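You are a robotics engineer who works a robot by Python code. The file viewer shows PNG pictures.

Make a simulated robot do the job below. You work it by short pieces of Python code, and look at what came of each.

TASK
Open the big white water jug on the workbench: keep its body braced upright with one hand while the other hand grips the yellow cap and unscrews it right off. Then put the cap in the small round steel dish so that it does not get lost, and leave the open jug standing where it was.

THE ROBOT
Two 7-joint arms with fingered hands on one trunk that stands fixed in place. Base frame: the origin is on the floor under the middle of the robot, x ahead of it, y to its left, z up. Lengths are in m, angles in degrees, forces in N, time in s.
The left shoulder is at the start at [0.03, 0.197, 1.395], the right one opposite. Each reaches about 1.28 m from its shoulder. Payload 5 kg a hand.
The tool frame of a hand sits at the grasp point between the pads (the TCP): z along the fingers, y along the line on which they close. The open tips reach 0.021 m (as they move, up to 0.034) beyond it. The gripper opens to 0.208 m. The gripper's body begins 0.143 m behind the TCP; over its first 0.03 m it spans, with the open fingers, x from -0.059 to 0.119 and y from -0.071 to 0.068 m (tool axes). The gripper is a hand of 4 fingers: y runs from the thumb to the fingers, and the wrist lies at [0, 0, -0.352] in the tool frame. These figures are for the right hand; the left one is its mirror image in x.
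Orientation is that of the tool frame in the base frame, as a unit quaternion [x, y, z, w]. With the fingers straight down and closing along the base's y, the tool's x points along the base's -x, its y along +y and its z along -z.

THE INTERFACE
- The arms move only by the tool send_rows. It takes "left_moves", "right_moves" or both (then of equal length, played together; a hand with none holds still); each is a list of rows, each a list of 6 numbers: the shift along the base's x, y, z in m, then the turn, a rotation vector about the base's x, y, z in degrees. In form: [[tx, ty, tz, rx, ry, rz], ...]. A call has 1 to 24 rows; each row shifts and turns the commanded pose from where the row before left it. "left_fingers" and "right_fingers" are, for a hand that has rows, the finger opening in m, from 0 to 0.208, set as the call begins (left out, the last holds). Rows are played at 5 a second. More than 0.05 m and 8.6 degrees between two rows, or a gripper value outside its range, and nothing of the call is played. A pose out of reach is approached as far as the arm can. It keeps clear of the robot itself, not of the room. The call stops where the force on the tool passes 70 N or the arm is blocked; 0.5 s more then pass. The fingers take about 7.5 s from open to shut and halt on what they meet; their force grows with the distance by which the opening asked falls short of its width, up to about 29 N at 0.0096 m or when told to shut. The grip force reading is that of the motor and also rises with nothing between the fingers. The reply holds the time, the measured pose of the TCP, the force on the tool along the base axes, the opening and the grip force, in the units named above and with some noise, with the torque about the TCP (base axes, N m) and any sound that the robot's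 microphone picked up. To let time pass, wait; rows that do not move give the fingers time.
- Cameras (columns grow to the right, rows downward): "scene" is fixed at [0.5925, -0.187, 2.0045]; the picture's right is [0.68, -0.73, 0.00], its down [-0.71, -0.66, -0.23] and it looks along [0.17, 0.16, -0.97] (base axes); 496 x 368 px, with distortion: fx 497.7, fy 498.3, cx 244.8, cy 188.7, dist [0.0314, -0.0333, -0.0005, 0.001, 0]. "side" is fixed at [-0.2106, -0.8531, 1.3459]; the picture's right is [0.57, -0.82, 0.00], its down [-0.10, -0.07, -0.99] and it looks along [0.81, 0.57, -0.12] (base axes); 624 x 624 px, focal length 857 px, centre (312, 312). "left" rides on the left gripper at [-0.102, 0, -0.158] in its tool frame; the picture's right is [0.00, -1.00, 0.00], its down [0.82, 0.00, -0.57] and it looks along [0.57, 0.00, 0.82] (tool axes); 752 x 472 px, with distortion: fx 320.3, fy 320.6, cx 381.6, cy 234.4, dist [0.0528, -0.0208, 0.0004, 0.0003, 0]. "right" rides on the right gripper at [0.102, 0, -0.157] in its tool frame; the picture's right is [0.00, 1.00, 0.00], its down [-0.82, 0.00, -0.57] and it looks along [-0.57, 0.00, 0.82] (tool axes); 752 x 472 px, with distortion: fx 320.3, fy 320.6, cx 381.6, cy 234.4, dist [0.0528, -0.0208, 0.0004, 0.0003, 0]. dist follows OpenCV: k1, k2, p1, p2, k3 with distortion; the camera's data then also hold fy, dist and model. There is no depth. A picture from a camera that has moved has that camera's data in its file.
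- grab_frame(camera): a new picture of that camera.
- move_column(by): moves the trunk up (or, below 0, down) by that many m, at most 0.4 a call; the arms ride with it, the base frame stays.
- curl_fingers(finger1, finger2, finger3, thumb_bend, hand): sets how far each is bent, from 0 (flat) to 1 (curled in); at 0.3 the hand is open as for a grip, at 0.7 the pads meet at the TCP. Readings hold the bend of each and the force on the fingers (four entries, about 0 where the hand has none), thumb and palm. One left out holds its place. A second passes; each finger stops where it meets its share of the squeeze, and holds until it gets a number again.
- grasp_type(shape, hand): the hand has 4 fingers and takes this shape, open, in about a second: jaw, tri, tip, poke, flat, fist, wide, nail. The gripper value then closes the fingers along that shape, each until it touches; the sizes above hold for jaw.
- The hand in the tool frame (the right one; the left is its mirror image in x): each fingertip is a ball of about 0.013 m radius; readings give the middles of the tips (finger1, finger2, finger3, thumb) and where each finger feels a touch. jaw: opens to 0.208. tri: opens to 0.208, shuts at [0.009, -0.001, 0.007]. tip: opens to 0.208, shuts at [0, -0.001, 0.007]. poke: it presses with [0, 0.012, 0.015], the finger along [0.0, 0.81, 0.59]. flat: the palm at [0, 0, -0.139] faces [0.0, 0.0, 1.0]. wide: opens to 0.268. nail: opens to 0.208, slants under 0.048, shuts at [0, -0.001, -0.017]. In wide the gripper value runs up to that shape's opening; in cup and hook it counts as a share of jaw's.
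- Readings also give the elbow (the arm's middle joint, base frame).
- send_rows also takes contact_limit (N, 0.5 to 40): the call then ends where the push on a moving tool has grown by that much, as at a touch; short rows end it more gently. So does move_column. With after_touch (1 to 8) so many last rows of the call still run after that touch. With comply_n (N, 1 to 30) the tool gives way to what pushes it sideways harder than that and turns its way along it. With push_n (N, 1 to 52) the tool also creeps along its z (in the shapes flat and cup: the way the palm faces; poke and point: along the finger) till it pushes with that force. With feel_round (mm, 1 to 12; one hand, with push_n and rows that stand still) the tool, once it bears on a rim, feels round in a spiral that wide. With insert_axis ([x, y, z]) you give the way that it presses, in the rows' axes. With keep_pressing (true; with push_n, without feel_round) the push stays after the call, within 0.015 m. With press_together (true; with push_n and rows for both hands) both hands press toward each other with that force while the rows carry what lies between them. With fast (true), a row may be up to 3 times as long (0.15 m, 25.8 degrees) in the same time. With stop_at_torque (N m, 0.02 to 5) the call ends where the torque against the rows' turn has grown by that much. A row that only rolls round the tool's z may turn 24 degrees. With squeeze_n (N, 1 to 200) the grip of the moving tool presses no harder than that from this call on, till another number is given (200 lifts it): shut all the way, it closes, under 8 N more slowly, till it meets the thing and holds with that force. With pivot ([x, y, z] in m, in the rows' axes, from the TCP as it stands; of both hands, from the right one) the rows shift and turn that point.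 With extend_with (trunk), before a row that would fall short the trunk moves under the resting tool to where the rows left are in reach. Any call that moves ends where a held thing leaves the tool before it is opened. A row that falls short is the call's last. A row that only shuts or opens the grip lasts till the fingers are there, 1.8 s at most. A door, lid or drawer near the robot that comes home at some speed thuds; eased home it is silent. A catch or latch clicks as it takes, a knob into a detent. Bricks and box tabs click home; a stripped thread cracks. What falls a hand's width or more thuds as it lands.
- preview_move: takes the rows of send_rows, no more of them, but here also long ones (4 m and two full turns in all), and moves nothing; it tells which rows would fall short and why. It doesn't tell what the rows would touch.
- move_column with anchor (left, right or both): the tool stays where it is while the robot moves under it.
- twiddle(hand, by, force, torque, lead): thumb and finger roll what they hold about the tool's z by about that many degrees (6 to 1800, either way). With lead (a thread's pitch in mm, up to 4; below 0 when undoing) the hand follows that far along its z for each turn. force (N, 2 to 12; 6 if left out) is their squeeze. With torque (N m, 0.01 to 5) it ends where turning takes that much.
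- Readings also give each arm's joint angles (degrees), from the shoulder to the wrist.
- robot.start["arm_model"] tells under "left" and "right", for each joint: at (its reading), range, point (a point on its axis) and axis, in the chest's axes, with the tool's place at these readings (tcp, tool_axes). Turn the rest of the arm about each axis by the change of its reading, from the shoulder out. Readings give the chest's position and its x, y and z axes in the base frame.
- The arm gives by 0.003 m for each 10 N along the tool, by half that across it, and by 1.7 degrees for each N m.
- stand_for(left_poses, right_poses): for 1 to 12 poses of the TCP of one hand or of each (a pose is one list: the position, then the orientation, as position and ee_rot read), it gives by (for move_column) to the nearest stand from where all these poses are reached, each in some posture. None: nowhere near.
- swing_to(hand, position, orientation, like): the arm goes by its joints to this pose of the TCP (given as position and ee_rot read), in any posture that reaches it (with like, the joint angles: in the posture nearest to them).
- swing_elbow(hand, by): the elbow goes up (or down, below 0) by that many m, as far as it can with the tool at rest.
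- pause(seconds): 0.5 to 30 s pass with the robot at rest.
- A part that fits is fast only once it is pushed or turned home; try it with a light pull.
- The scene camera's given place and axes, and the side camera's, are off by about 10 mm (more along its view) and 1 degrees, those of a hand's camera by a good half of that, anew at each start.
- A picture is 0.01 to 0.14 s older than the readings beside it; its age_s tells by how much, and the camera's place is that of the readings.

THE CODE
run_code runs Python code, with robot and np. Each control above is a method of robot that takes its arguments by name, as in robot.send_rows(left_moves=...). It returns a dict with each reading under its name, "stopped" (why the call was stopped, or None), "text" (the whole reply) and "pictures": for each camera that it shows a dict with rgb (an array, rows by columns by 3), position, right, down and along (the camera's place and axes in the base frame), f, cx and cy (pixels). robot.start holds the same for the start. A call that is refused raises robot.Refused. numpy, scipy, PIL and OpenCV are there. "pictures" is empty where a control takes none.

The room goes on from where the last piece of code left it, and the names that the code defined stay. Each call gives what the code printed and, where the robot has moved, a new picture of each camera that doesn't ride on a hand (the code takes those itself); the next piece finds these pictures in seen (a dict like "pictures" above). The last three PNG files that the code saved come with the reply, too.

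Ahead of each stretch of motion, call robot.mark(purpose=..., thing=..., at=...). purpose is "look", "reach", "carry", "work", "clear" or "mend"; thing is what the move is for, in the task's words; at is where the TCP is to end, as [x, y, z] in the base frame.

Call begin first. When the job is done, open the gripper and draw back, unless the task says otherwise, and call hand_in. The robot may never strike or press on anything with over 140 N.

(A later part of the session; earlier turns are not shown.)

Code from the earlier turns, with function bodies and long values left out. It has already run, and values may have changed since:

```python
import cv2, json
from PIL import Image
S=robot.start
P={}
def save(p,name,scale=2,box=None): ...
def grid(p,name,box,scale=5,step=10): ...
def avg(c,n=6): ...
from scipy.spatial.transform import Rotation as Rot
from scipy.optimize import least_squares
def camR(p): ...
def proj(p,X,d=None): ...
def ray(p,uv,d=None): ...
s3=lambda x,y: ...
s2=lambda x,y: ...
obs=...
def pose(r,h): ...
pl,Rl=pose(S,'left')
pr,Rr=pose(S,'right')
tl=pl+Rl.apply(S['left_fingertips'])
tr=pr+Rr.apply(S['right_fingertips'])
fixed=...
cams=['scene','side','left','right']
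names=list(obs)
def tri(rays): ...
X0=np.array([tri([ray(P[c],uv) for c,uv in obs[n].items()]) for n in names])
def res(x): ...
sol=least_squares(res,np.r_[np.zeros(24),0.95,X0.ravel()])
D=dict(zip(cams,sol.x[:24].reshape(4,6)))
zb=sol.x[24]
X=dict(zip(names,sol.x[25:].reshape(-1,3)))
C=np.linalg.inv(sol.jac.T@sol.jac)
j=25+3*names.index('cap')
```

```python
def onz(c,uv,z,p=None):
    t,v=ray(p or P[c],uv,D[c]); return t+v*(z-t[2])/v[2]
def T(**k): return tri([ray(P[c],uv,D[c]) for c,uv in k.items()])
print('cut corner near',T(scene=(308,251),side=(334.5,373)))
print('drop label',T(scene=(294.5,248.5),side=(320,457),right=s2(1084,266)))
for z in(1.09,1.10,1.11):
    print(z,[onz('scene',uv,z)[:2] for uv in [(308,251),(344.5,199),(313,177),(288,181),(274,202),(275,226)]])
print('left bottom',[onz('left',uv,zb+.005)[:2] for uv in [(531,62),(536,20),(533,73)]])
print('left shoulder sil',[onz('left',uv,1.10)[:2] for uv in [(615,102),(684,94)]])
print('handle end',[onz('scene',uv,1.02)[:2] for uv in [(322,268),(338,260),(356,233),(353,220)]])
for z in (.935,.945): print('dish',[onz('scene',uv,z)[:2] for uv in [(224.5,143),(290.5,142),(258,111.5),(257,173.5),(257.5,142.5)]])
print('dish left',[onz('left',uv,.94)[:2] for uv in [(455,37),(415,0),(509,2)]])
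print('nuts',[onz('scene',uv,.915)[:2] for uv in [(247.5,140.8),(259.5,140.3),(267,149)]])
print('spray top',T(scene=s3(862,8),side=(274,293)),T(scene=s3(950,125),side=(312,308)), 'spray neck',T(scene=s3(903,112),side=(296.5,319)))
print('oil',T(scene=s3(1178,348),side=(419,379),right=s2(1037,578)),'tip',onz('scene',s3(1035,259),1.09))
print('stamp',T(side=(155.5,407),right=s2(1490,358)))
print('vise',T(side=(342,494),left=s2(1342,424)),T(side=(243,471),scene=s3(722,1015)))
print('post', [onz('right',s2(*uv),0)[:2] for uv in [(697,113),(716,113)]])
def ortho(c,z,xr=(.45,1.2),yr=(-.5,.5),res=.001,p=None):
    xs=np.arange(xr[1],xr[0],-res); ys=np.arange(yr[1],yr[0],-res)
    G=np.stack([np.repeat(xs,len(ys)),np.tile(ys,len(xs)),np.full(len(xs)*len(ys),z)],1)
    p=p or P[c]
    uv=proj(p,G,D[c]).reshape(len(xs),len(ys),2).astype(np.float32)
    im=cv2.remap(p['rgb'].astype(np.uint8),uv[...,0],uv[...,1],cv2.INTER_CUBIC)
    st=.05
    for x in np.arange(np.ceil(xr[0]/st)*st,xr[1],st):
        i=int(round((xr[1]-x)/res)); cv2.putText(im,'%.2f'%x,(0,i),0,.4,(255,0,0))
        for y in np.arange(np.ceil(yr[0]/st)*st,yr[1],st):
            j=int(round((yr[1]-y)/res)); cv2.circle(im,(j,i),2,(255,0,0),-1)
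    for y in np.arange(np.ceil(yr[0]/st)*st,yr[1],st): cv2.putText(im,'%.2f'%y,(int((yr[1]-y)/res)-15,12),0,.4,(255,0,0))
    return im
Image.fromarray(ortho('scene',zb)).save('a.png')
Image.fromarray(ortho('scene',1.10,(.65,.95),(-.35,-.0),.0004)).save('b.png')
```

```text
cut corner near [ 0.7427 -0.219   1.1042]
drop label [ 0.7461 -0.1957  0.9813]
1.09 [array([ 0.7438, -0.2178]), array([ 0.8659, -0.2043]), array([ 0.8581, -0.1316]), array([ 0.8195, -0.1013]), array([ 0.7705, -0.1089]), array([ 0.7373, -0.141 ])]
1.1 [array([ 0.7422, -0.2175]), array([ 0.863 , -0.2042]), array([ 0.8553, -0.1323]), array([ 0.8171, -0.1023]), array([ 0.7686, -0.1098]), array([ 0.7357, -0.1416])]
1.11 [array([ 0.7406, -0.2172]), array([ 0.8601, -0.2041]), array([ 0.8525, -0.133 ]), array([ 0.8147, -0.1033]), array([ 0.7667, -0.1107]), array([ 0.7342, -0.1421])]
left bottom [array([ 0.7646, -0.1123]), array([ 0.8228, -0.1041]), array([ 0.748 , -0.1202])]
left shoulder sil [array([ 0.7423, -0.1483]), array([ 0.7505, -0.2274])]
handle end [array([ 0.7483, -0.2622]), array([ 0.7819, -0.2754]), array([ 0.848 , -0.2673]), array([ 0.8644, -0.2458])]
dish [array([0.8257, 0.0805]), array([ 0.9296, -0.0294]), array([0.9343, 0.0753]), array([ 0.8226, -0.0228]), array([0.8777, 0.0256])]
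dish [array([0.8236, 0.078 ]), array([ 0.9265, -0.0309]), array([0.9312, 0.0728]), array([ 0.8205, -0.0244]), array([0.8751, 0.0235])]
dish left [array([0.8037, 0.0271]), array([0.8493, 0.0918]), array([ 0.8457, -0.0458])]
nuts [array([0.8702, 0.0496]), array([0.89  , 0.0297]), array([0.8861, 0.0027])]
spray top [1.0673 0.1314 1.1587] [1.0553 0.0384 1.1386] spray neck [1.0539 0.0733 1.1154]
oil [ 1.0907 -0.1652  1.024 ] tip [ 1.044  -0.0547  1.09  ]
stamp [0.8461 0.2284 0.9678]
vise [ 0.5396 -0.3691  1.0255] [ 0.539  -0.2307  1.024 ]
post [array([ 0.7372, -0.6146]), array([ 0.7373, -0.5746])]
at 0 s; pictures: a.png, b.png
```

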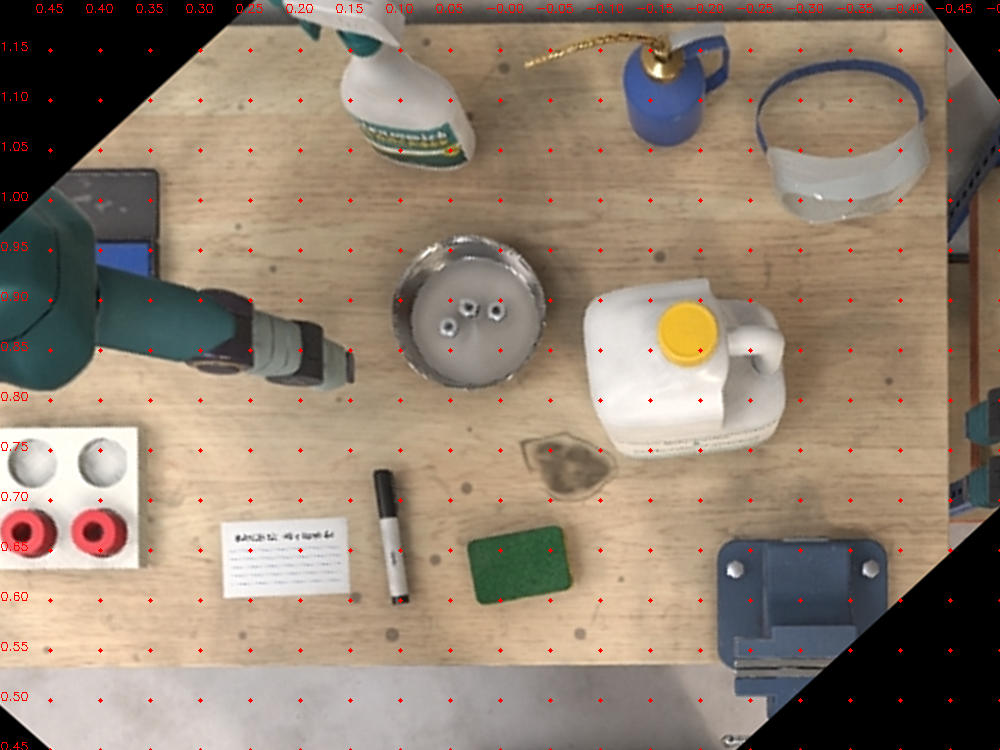

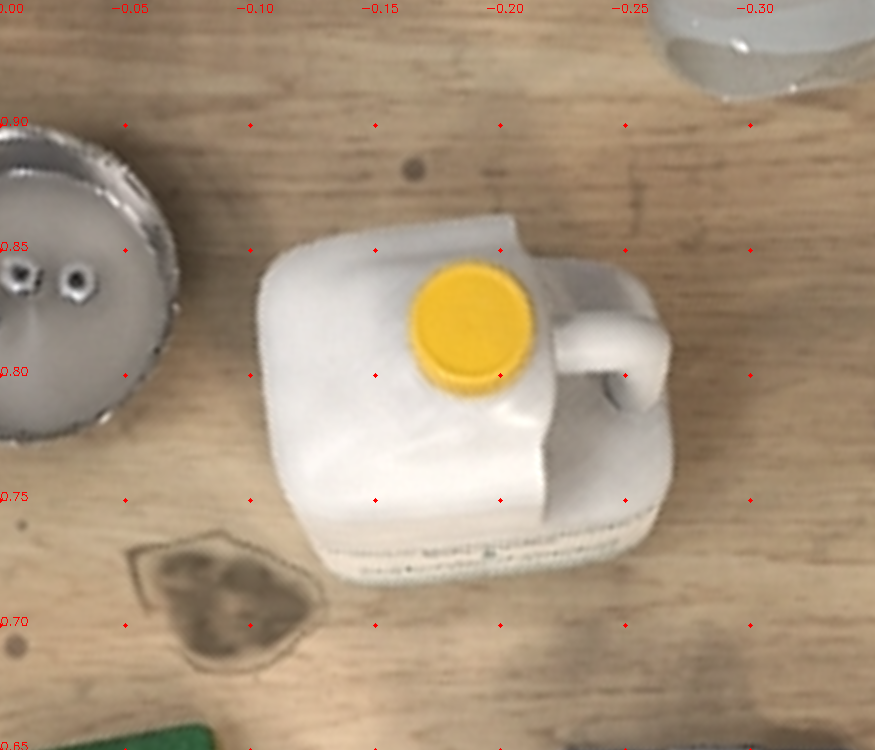

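```python
cmd={h:pose(S,h) for h in('left','right')}
def mkrows(h,poses,start=None):
    p,R=start or cmd[h]; rows=[]
    for q,Q in poses:
        rows.append([float(v) for v in np.r_[q-p,(Q*R.inv()).as_rotvec(degrees=True)]]); p,R=q,Q
    return rows
def bez(pts,s):
    pts=[np.array(p,float) for p in pts]
    while len(pts)>1: pts=[a*(1-s)+b*s for a,b in zip(pts,pts[1:])]
    return pts[0]
def trap(t,a=.2):
    t=min(max(t,0),1); v=1/(1-a)
    return v*t*t/(2*a) if t<a else (1-v*(1-t)**2/(2*a) if t>1-a else v*(t-a/2))
def show(r,hs=('left','right')):
    print('t',r['time'],'stopped',r['stopped'])
    for k,v in r.items():
        if k in('text','pictures','time','stopped'):continue
        if any(k.startswith(h) for h in hs) or not(k.startswith('left') or k.startswith('right') or k.startswith('chest') or k.startswith('trunk')): print(' ',k,v)
a=np.radians(6.5); jc=np.array([.804,-.189,0]); u=np.array([np.sin(a),-np.cos(a),0]); n=np.array([np.cos(a),np.sin(a),0]); ez=np.array([0,0,1.])
tilt=np.radians(20); zt=u*np.cos(tilt)-ez*np.sin(tilt)
RL=Rot.from_matrix(np.stack([np.cross(n,zt),n,zt],1))
pL=jc-0.02*u+ez*1.03-0.021*zt
print(pL,RL.as_quat())
p0,R0=cmd['left']; dv=(RL*R0.inv()).as_rotvec()
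N=22
posesL=[(bez([p0,p0+[0.02,-0.03,-0.12],pL-0.16*zt,pL],trap(i/N)),Rot.from_rotvec(dv*trap(i/16,.18))*R0) for i in range(1,N+1)]
rowsL=mkrows('left',posesL); A=np.array(rowsL); print(np.linalg.norm(A[:,:3],axis=1).max(),np.linalg.norm(A[:,3:],axis=1).max())
print(robot.preview_move(left_moves=rowsL))
Rdown=Rot.from_quat([0,1,0,0])
def Ryaw(d): return Rot.from_euler('z',d,degrees=True)*Rdown
p0,R0=cmd['right']; pc=np.array([.804,-.189,1.176])
for yaw in(-210,-230,-245,-260):
    poses=[(bez([p0,p0+[0.02,0.15,0],pc+[0,0,.17],pc],trap(i/20)),Ryaw(yaw*i/20)) for i in range(1,21)]
    print(yaw,robot.preview_move(right_moves=mkrows('right',poses))['text'])
```

```text
[ 0.7995 -0.1495  1.0372] [ 0.5455  0.6111 -0.3819  0.4279]
0.027965495178853213 7.982914768502928
{'stopped': None, 'text': 'every row is in reach\nleft fingertips at the last pose, as now bent (base frame): [[0.916, -0.155, 1.071], [0.914, -0.143, 1.036], [0.913, -0.13, 1.001], [0.679, -0.168, 1.036]]', 'every row is in reach': '', 'left fingertips at the last pose, as now bent (base frame)': [[0.916, -0.155, 1.071], [0.914, -0.143, 1.036], [0.913, -0.13, 1.001], [0.679, -0.168, 1.036]], 'pictures': {}}
-210 every row is in reach
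right fingertips at the last pose, as now bent (base frame): [[0.777, -0.308, 1.17], [0.745, -0.289, 1.17], [0.712, -0.271, 1.17], [0.862, -0.086, 1.173]]
-230 every row is in reach
right fingertips at the last pose, as now bent (base frame): [[0.737, -0.292, 1.17], [0.714, -0.263, 1.17], [0.69, -0.235, 1.17], [0.894, -0.112, 1.173]]
-245 every row is in reach
right fingertips at the last pose, as now bent (base frame): [[0.713, -0.271, 1.17], [0.697, -0.238, 1.17], [0.682, -0.204, 1.17], [0.91, -0.138, 1.173]]
-260 every row is in reach
right fingertips at the last pose, as now bent (base frame): [[0.695, -0.245, 1.17], [0.688, -0.209, 1.17], [0.682, -0.172, 1.17], [0.92, -0.168, 1.173]]
at 0 s; pictures: scene, side
```

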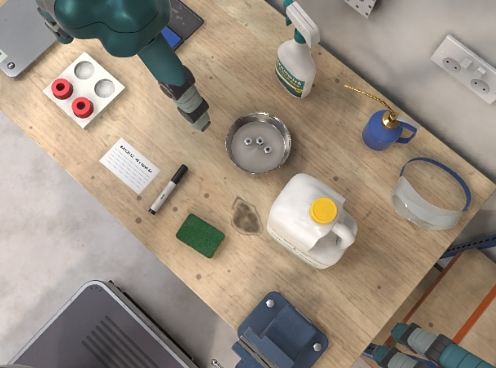

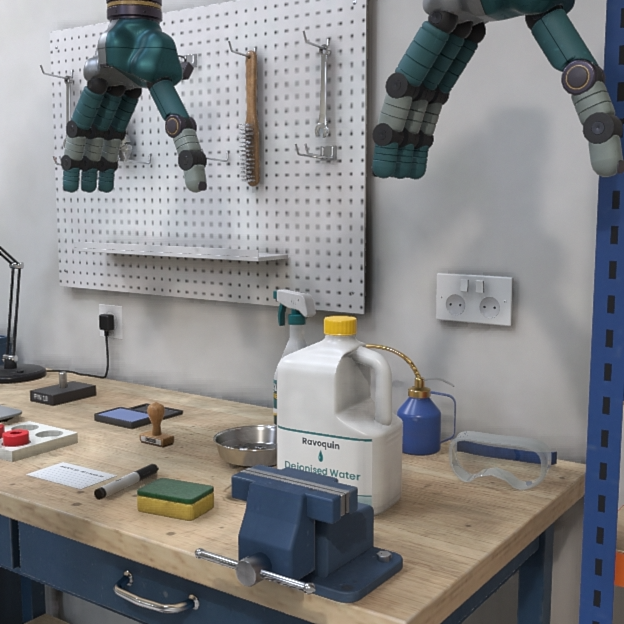

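```python
def go(h,poses,**k):
    r=robot.send_rows(**{h+'_moves':mkrows(h,poses)},**k)
    cmd[h]=poses[-1] if r['stopped'] is None else pose(r,h)
    return r
robot.mark(purpose='reach',thing='big white water jug',at=[float(v) for v in pL])
r=go('left',posesL,left_fingers=0.165)
show(r,['left'])
pl1=robot.grab_frame(camera='left')['pictures']['left']; save(pl1,'left.png',2)
```

```text
t 5.4 stopped None
  left_position [0.7984, -0.1473, 1.0387]
  left_ee_rot [0.546, 0.611, -0.381, 0.429]
  left_ft_force [0.2, 0.1, -0.1]
  left_moment [0.03, -0.02, -0.01]
  left_width 0.165
  left_finger_force 0.1
  left_shape jaw
  left_bend [0.38, 0.38, 0.38, 0.38]
  left_finger forces [0.0, 0.1, 0.1, 0.0, 0.0, 0.0]
  left_fingertips [[-0.0372, 0.0953, 0.0073], [0.0002, 0.0952, 0.0092], [0.0367, 0.0965, 0.0079], [-0.0005, -0.0982, 0.0066]]
  left_joint angles [29.4, 77.3, 39.3, 79.8, 19.5, 36.6, -28.0]
  left_elbow [0.459, 0.4191, 1.3921]
  left joints allow a turn about the tool's z of [190.0, -220.0]
at 5 s; pictures: scene, side, left.png
```

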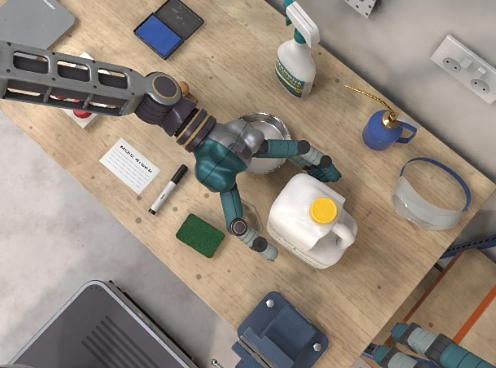

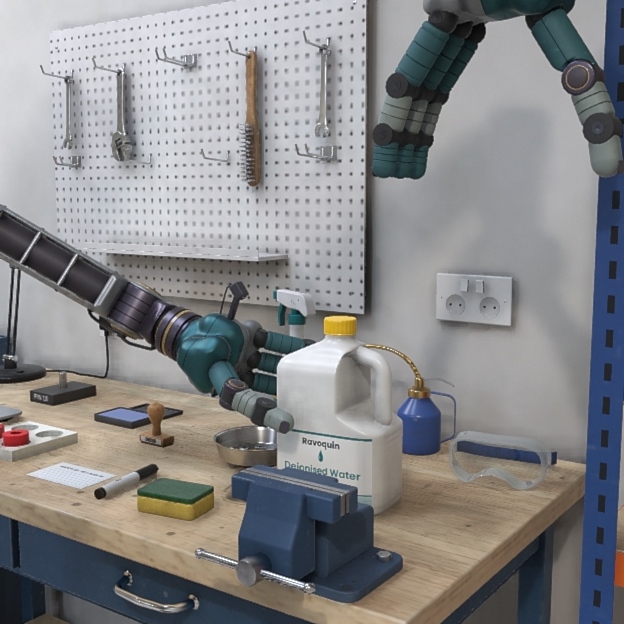

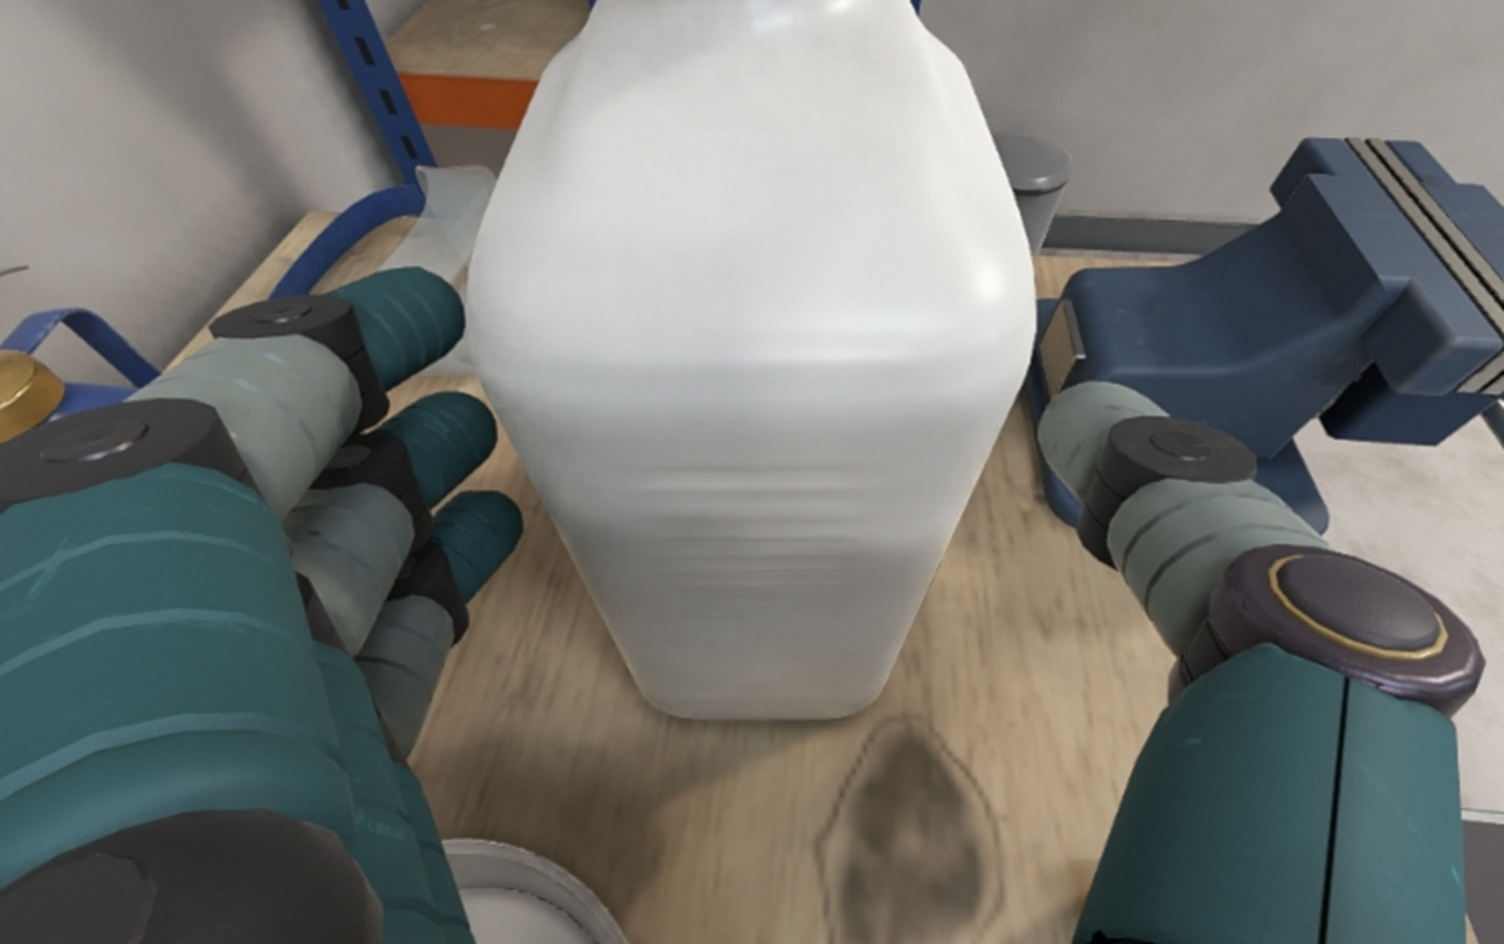

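```python
p,R=cmd['left']; d=0.014*u+0.003*n
robot.mark(purpose='reach',thing='big white water jug',at=[float(v) for v in p+d])
r=go('left',[(p+d*s,R) for s in(.35,.75,1,1,1,1,1,1,1,1,1)],left_fingers=0.10)
show(r,['left'])
print(r['text'])
pl2=robot.grab_frame(camera='left')['pictures']['left']; save(pl2,'left.png',1.5)
```

```text
t 7.7 stopped None
  left_position [0.8017, -0.1618, 1.0382]
  left_ee_rot [0.545, 0.611, -0.38, 0.43]
  left_ft_force [0.5, -0.3, -0.6]
  left_mean force [0.64, -0.12, -0.11]
  left_moment [0.0, -0.06, 0.05]
  left_width 0.1103
  left_finger_force 29.4
  left_shape jaw
  left_bend [0.49, 0.49, 0.5, 0.48]
  left_finger forces [8.9, 9.7, 9.1, 0.1, 27.2, 0.0]
  left_fingertips [[-0.0371, 0.0675, 0.009], [-0.001, 0.0675, 0.0092], [0.0366, 0.0662, 0.0091], [0.0001, -0.0721, 0.0063]]
  left_touch [[-0.0373, 0.0574, 0.0085], [-0.0006, 0.0571, 0.009], [0.0361, 0.055, 0.0079], [0.0006, -0.06, 0.0059]]
  left_joint angles [28.2, 78.0, 39.4, 79.0, 19.6, 36.0, -27.8]
  left_elbow [0.4605, 0.4086, 1.3882]
  left joints allow a turn about the tool's z of [190.0, -220.0]
time: 7.7
left_position: [0.8017, -0.1618, 1.0382]
left_ee_rot: [0.545, 0.611, -0.38, 0.43]
left_ft_force: [0.5, -0.3, -0.6]
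left_mean force: [0.64, -0.12, -0.11]
left_moment: [0.0, -0.06, 0.05]
left_width: 0.1103
left_finger_force: 29.4
left_shape: jaw
left_bend: [0.49, 0.49, 0.5, 0.48]
left_finger forces: [8.9, 9.7, 9.1, 0.1, 27.2, 0.0]
left_fingertips: [[-0.0371, 0.0675, 0.009], [-0.001, 0.0675, 0.0092], [0.0366, 0.0662, 0.0091], [0.0001, -0.0721, 0.0063]]
left_touch: [[-0.0373, 0.0574, 0.0085], [-0.0006, 0.0571, 0.009], [0.0361, 0.055, 0.0079], [0.0006, -0.06, 0.0059]]
left_joint angles: [28.2, 78.0, 39.4, 79.0, 19.6, 36.0, -27.8]
left_elbow: [0.4605, 0.4086, 1.3882]
right_position: [0.663, -0.4797, 1.3856]
right_ee_rot: [0.0, 1.0, 0.001, -0.002]
right_ft_force: [-0.4, 0.2, 0.4]
right_mean force: [-0.32, -0.08, -0.03]
right_moment: [0.02, 0.0, -0.02]
right_width: 0.2079
right_finger_force: 0.2
right_shape: jaw
right_bend: [0.3, 0.3, 0.3, 0.3]
right_finger forces: [0.1, 0.0, 0.0, 0.1, 0.0, 0.0]
right_fingertips: [[0.0369, 0.1163, 0.0095], [0.0001, 0.1162, 0.0101], [-0.0368, 0.1156, 0.0094], [-0.0003, -0.1193, 0.0059]]
right_joint angles: [19.6, 19.5, 8.9, 77.8, -22.9, 79.5, -97.8]
right_elbow: [0.221, -0.4057, 1.7848]
left joints allow a turn about the tool's z of: [190.0, -220.0]
trunk travel left (down, up): [-0.248, 0.242]
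chest position: [0.0056, -0.0011, 1.3941]
chest axes: [[1.0, 0.0, -0.0044], [0.0, 1.0, 0.001], [0.0044, -0.001, 1.0]]
at 8 s; pictures: scene, side, left.png
```

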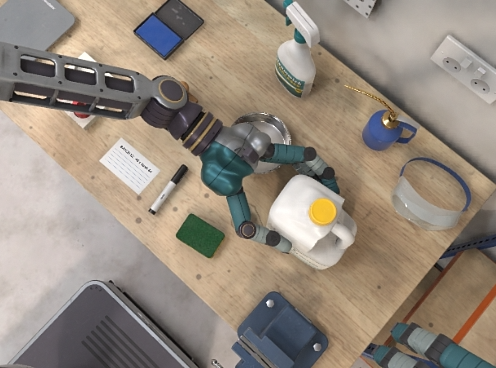

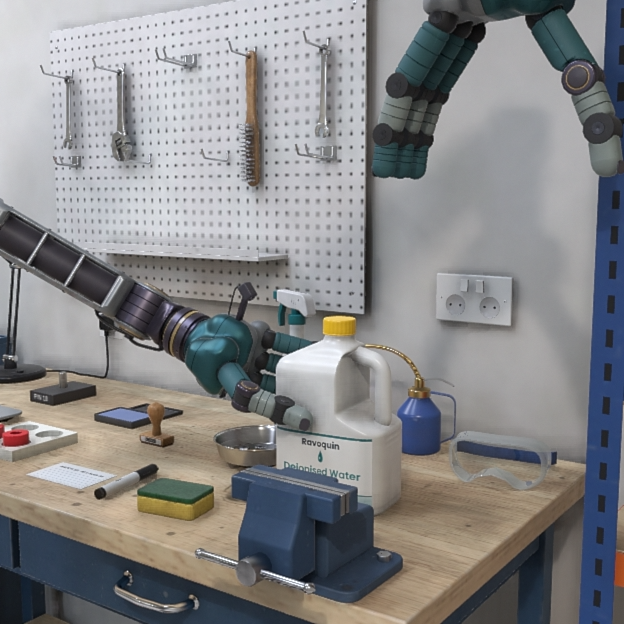

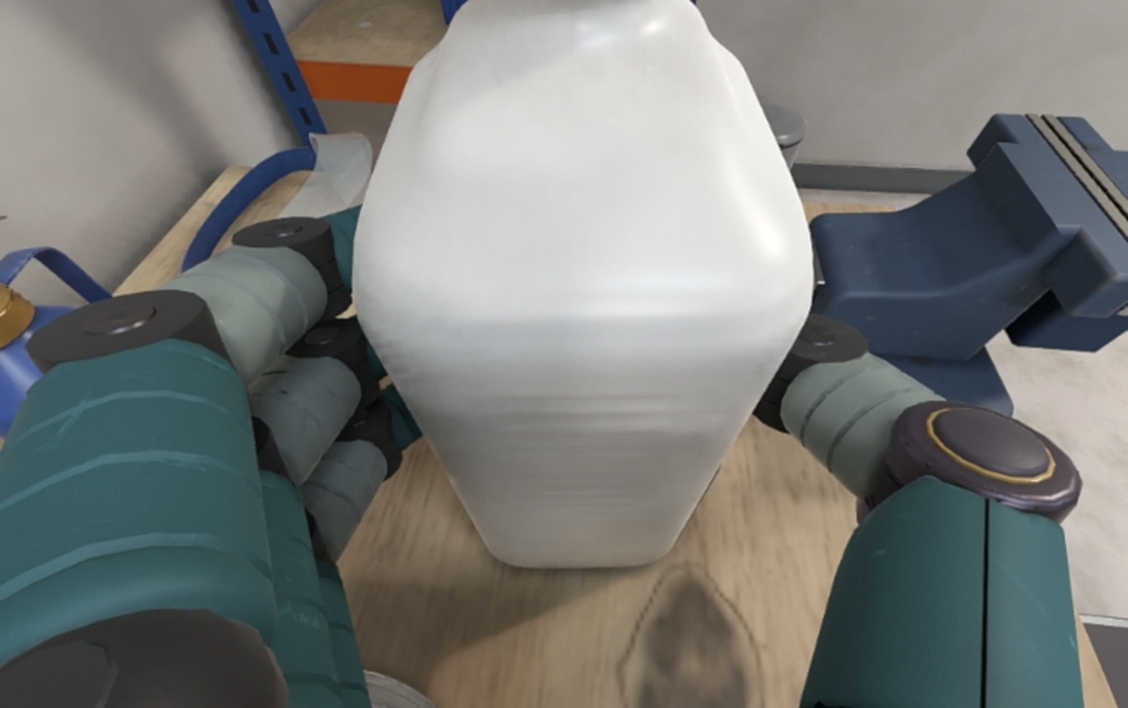

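```python
p0,R0=cmd['right']; ppre=np.array([.803,-.189,1.222])
N=24
poses=[(bez([p0,p0+[0.01,0.13,0],ppre+[-0.01,-0.03,.12],ppre],trap(i/N)),Ryaw(-232*trap(i/N,.15))) for i in range(1,N+1)]
A=np.array(mkrows('right',poses)); print(np.linalg.norm(A[:,:3],axis=1).max(),np.linalg.norm(A[:,3:],axis=1).max())
pv=robot.preview_move(right_moves=A.tolist())['text']; print(pv)
if pv.startswith('every row'):
    robot.mark(purpose='reach',thing='yellow cap',at=[.803,-.189,1.168])
    r=go('right',poses,right_fingers=0.08,fast=True)
    show(r)
    pr1=robot.grab_frame(camera='right')['pictures']['right']; r1=r; save(pr1,'right.png',2)
```

```text
0.021396923204749684 11.372549019607906
every row is in reach
right fingertips at the last pose, as now bent (base frame): [[0.733, -0.289, 1.216], [0.71, -0.26, 1.216], [0.687, -0.231, 1.216], [0.895, -0.115, 1.219]]
t 13.5 stopped None
  left_position [0.8016, -0.1614, 1.0382]
  left_ee_rot [0.545, 0.61, -0.382, 0.43]
  left_ft_force [1.4, -1.7, -1.1]
  left_moment [0.04, -0.01, 0.03]
  left_width 0.1103
  left_finger_force 29.3
  left_shape jaw
  left_bend [0.49, 0.49, 0.5, 0.48]
  left_finger forces [8.9, 9.8, 9.3, 0.0, 27.7, 0.1]
  left_fingertips [[-0.0371, 0.0675, 0.009], [-0.001, 0.0675, 0.0092], [0.0366, 0.0662, 0.0091], [0.0001, -0.0721, 0.0063]]
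  left_touch [[-0.0373, 0.0573, 0.0088], [0.0001, 0.0567, 0.009], [0.0366, 0.0554, 0.0084], [0.0007, -0.0601, 0.0061]]
  left_joint angles [28.4, 78.2, 39.8, 79.1, 18.9, 35.8, -27.3]
  left_elbow [0.4608, 0.4086, 1.3895]
  right_position [0.8008, -0.1895, 1.2246]
  right_ee_rot [0.899, -0.438, -0.002, -0.004]
  right_ft_force [-0.2, -0.4, 0.5]
  right_moment [0.0, -0.01, -0.03]
  right_width 0.0799
  right_finger_force 0.0
  right_shape jaw
  right_bend [0.55, 0.55, 0.55, 0.54]
  right_finger forces [0.0, 0.0, 0.0, 0.0, 0.1, 0.0]
  right_fingertips [[0.0375, 0.053, 0.0081], [0.0002, 0.0522, 0.0085], [-0.037, 0.0527, 0.0076], [0.0, -0.056, 0.006]]
  right_joint angles [-21.8, 44.7, -28.9, 74.0, 0.3, 65.0, 142.2]
  right_elbow [0.3727, -0.1938, 1.7287]
  right joints allow a turn about the tool's z of [60.0, -350.0]
at 14 s; pictures: scene, side, right.png
```

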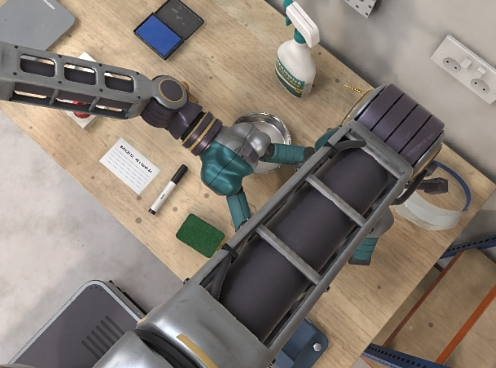

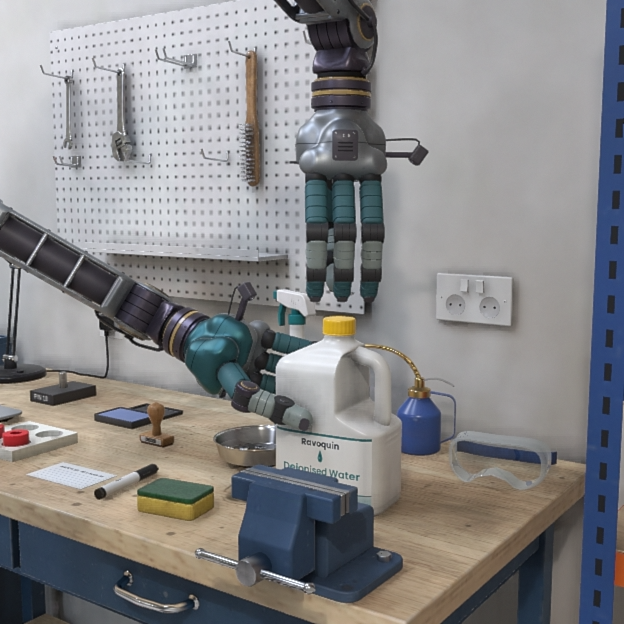

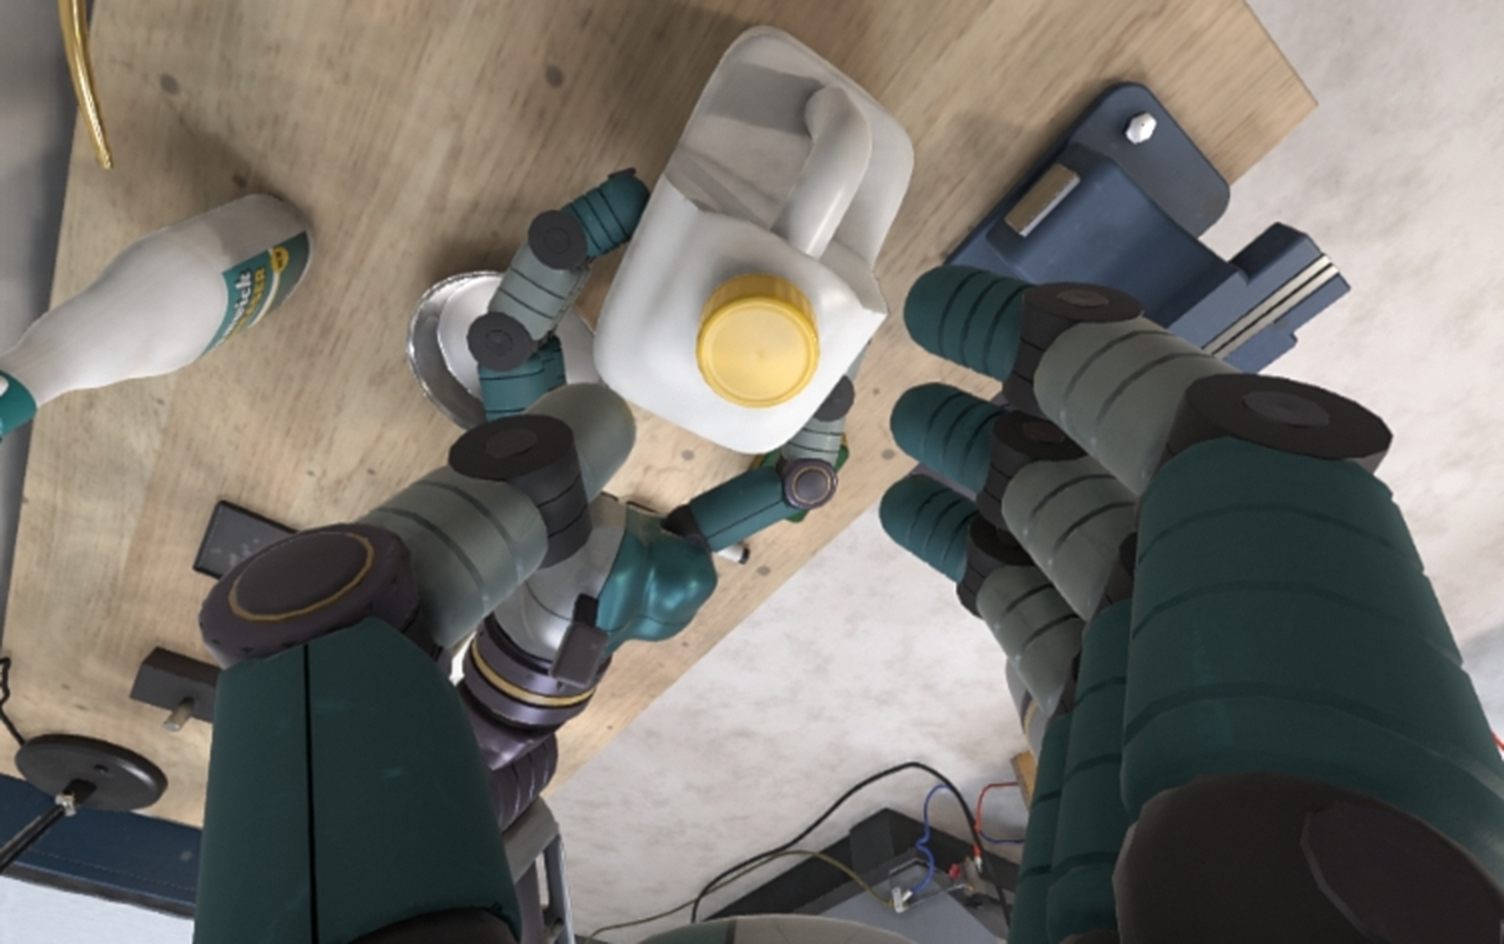

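```python
P['r1']=pr1; P['side1']=seen['side']; P['l1']=pl1
base={'scene':'scene','side':'side','left':'left','right':'right','r1':'right','side1':'side','l1':'left'}
obs['bo2']['r1']=s2(1143,129); obs['sp4']['r1']=s2(888,454); obs['sp3']['r1']=s2(764,570)
obs['sp8']=dict(scene=(335.2,178),r1=s2(554,76)); obs['sp9']=dict(scene=s3(1011,243),r1=s2(170,85))
obs['sp1']['r1']=s2(688,456)
obs['cap2']=dict(r1=s2(758,353),side1=(339.5,317.3))
obs['cut']=dict(scene=(308,251),r1=s2(887,313))
obs['ink']=dict(scene=s3(611,66),r1=s2(220,502),side=(182.5,410))
p1,R1=pose(r1,'right'); t1=p1+R1.apply(r1['right_fingertips'])
print(proj(P['side'],t1,D['side']),proj(pr1,t1,D['right'])*2,proj(pr1,t1)*2)
names=list(obs)
X0=np.array([tri([ray(P[c],uv,D[base[c]]) for c,uv in obs[n_].items()]) for n_ in names])
def res(x):
    D=x[:24].reshape(4,6); zb=x[24]; X=x[25:].reshape(-1,3); r=[]
    for i,c in enumerate(cams):
        k=1 if i<2 else .55
        r+=list(D[i]/(k*np.array([.006,.006,.01,.01,.01,.01])))
    for j,n in enumerate(names):
        for c,uv in obs[n].items(): r+=list((proj(P[c],X[j],D[cams.index(base[c])])-uv)/(0.6 if not(n=='cap' and c=='left') else 2))
        if n[:2] in('sp','pa'): r.append((X[j,2]-zb)/0.0005)
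    for c,Xf,uv in fixed: r+=list((proj(P[c],Xf,D[cams.index(base[c])])-uv)/1.5)
    return np.array(r)
sol=least_squares(res,np.r_[np.zeros(24),0.9,X0.ravel()],loss='soft_l1')
D=dict(zip(cams,sol.x[:24].reshape(4,6))); zb=sol.x[24]; X=dict(zip(names,sol.x[25:].reshape(-1,3)))
print(sol.cost,zb,D)
for n_ in names:
    if 'r1' in obs[n_] or n_=='cap': print(n_,X[n_],[np.round(proj(P[c],X[n_],D[base[c]])-uv,1) for c,uv in obs[n_].items()])
print('cap in tool',R1.inv().apply(X['cap2']-p1))
print(proj(P['side'],t1,D['side']),proj(pr1,t1,D['right'])*2+1)
grid(seen['side'],'a.png',(290,250,400,360),9)
grid(pr1,'b.png',(290,115,510,300),5)
```

```text
[[369.6543 290.494 ]
 [342.2297 290.6542]
 [314.8903 289.9775]
 [336.0582 280.1976]] [[943.6827 293.3638]
 [921.1339 410.8606]
 [908.0716 506.598 ]
 [569.5795 417.5237]] [[959.0587 309.0738]
 [934.1667 428.6211]
 [919.5534 525.832 ]
 [571.974  435.1795]]
27.46836360843009 0.9022056105247271 {'scene': array([ 0.0041, -0.0037, -0.0209, -0.0112,  0.003 ,  0.005 ]), 'side': array([ 0.0023, -0.0025, -0.0005, -0.0155, -0.0025, -0.0013]), 'left': array([ 0.0031,  0.0007,  0.0015,  0.007 , -0.001 ,  0.0088]), 'right': array([ 0.0025,  0.0026, -0.0072, -0.0102, -0.0003,  0.0027])}
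sp1 [0.7129 0.0352 0.9021] [array([ 0.1, -0. ]), array([0.3, 0.4]), array([0.5, 0. ]), array([-0.3, -0.3])]
sp3 [0.566  0.1099 0.9019] [array([-0. , -0.1]), array([0.5, 0.1]), array([ 0. , -0.2]), array([-0.1,  0.7])]
sp4 [ 0.5667 -0.0781  0.902 ] [array([-0.1,  0.1]), array([ 0.1, -0.4]), array([ 0.1, -0.1]), array([ 0.2, -0.2]), array([0.2, 0.6])]
bo2 [ 0.6304 -0.366   0.9241] [array([0.2, 0.2]), array([ 0.3, -0.1]), array([-0.3, -0. ]), array([-0. , -0.4])]
cap [ 0.8046 -0.1878  1.1709] [array([ 0.5, -0.2]), array([-0.1,  0. ]), array([-0.5,  1.6])]
sp8 [ 0.9436 -0.1586  0.9022] [array([-0.1,  0.4]), array([-0.2, -0. ])]
sp9 [ 1.1328 -0.0029  0.9022] [array([-0.1, -0. ]), array([ 0. , -0.1])]
cap2 [ 0.8004 -0.1904  1.1716] [array([-0. ,  0.1]), array([0.1, 0.1])]
cut [ 0.7433 -0.2156  1.0973] [array([-0.2, -0.5]), array([ 0.2, -0.1])]
ink [1.029  0.342  0.9084] [array([ 0.4, -0.6]), array([0.3, 0. ]), array([-0.1, -0. ])]
cap in tool [0.0009 0.0012 0.0529]
[[370.0046 290.4702]
 [342.5961 290.6286]
 [315.2726 289.9493]
 [336.3131 280.2484]] [[943.2801 299.468 ]
 [921.1123 415.5285]
 [908.3003 510.2203]
 [571.775  422.72  ]]
at 14 s; pictures: a.png, b.png
```

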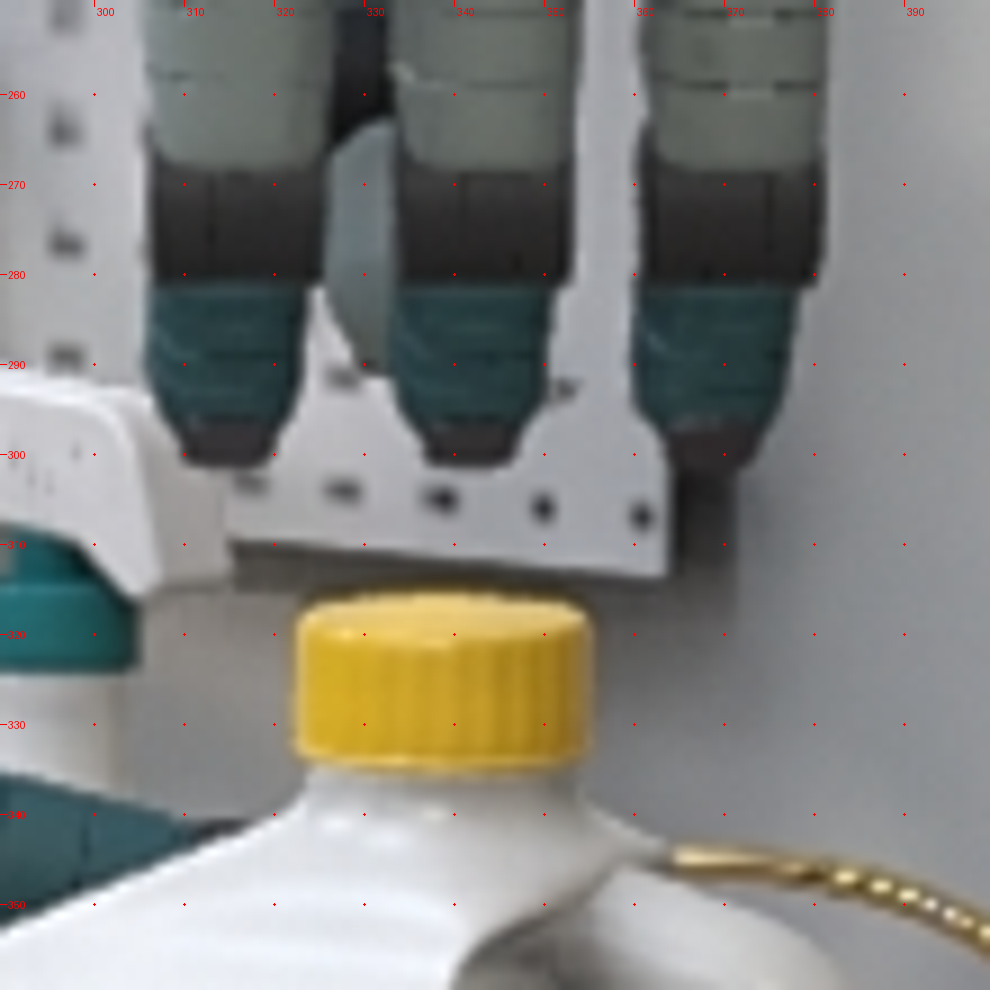

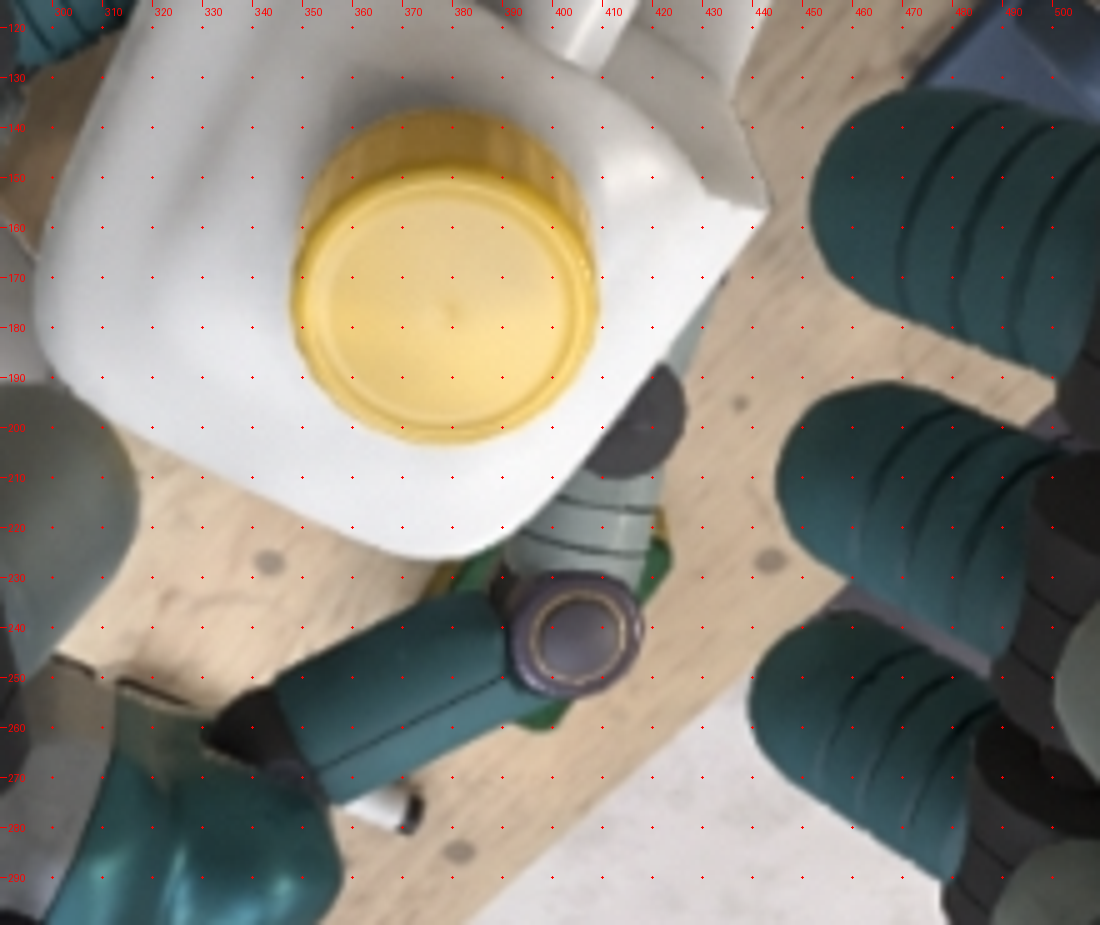

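```python
p,R=cmd['right']; d=np.array([.0012,-.0005,-.0568])
robot.mark(purpose='reach',thing='yellow cap',at=[.802,-.190,1.168])
r=go('right',[(p+d*trap(i/6,.3),Ryaw(-232-22*trap(i/6,.3))) for i in range(1,7)],right_fingers=0.062)
show(r,['right'])
if r['stopped'] is None and np.linalg.norm(r['right_ft_force'])<4:
    r=go('right',[cmd['right']]*6,right_fingers=0.032)
    show(r)
r2=r; pr2=robot.grab_frame(camera='right')['pictures']['right']; save(pr2,'right.png',2)
grid(robot.grab_frame(camera='side')['pictures']['side'],'a.png',(270,250,410,370),7)
```

```text
t 15.2 stopped None
  right_position [0.8021, -0.1903, 1.1693]
  right_ee_rot [0.798, -0.603, 0.001, -0.004]
  right_ft_force [-0.4, 0.5, 0.0]
  right_moment [0.04, -0.07, -0.03]
  right_width 0.0622
  right_finger_force 0.1
  right_shape jaw
  right_bend [0.58, 0.58, 0.58, 0.58]
  right_finger forces [0.1, 0.0, 0.0, 0.0, 0.0, 0.0]
  right_fingertips [[0.0371, 0.043, 0.008], [-0.0003, 0.0426, 0.008], [-0.0365, 0.0436, 0.0081], [0.0002, -0.0462, 0.0057]]
  right_joint angles [-23.4, 48.6, -33.7, 76.9, 5.6, 59.2, 160.9]
  right_elbow [0.3913, -0.174, 1.7119]
  right joints allow a turn about the tool's z of [40.0, -360.0]
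t 17.5 stopped None
  left_position [0.8009, -0.1611, 1.0397]
  left_ee_rot [0.548, 0.608, -0.379, 0.432]
  left_ft_force [-3.7, -1.8, 0.7]
  left_mean force [-2.71, -2.12, 0.85]
  left_moment [0.08, -0.34, 0.01]
  left_width 0.1101
  left_finger_force 28.9
  left_shape jaw
  left_bend [0.49, 0.49, 0.5, 0.48]
  left_finger forces [8.8, 9.6, 9.0, 0.0, 30.7, 0.0]
  left_fingertips [[-0.0375, 0.0676, 0.0087], [-0.001, 0.0675, 0.0092], [0.0373, 0.0646, 0.0088], [0.0001, -0.0721, 0.0063]]
  left_touch [[-0.036, 0.0567, 0.0099], [0.0001, 0.0566, 0.0092], [0.0375, 0.0549, 0.0093], [0.0, -0.0597, 0.006]]
  left_joint angles [28.6, 78.1, 40.0, 79.4, 18.7, 35.6, -27.8]
  left_elbow [0.4617, 0.4084, 1.3881]
  right_position [0.804, -0.187, 1.1689]
  right_ee_rot [0.798, -0.603, 0.001, -0.002]
  right_ft_force [4.5, 0.1, 0.8]
  right_mean force [3.87, 0.56, 0.23]
  right_moment [-0.06, 0.06, -0.1]
  right_width 0.0377
  right_finger_force 18.0
  right_shape jaw
  right_bend [0.67, 0.61, 0.67, 0.63]
  right_finger forces [0.0, 11.0, 0.0, 0.0, 15.7, 0.1]
  right_fingertips [[0.0366, 0.0222, 0.0058], [-0.0002, 0.0367, 0.0096], [-0.0368, 0.0232, 0.0062], [0.0007, -0.0327, 0.0049]]
  right_touch [None, [0.0011, 0.0259, 0.0093], None, [-0.0024, -0.0206, 0.0047]]
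  right_joint angles [-23.4, 48.8, -33.7, 76.5, 5.6, 59.5, 161.0]
  right_elbow [0.3928, -0.1731, 1.7105]
  right joints allow a turn about the tool's z of [40.0, -360.0]
at 17 s; pictures: scene, side, right.png, a.png
```

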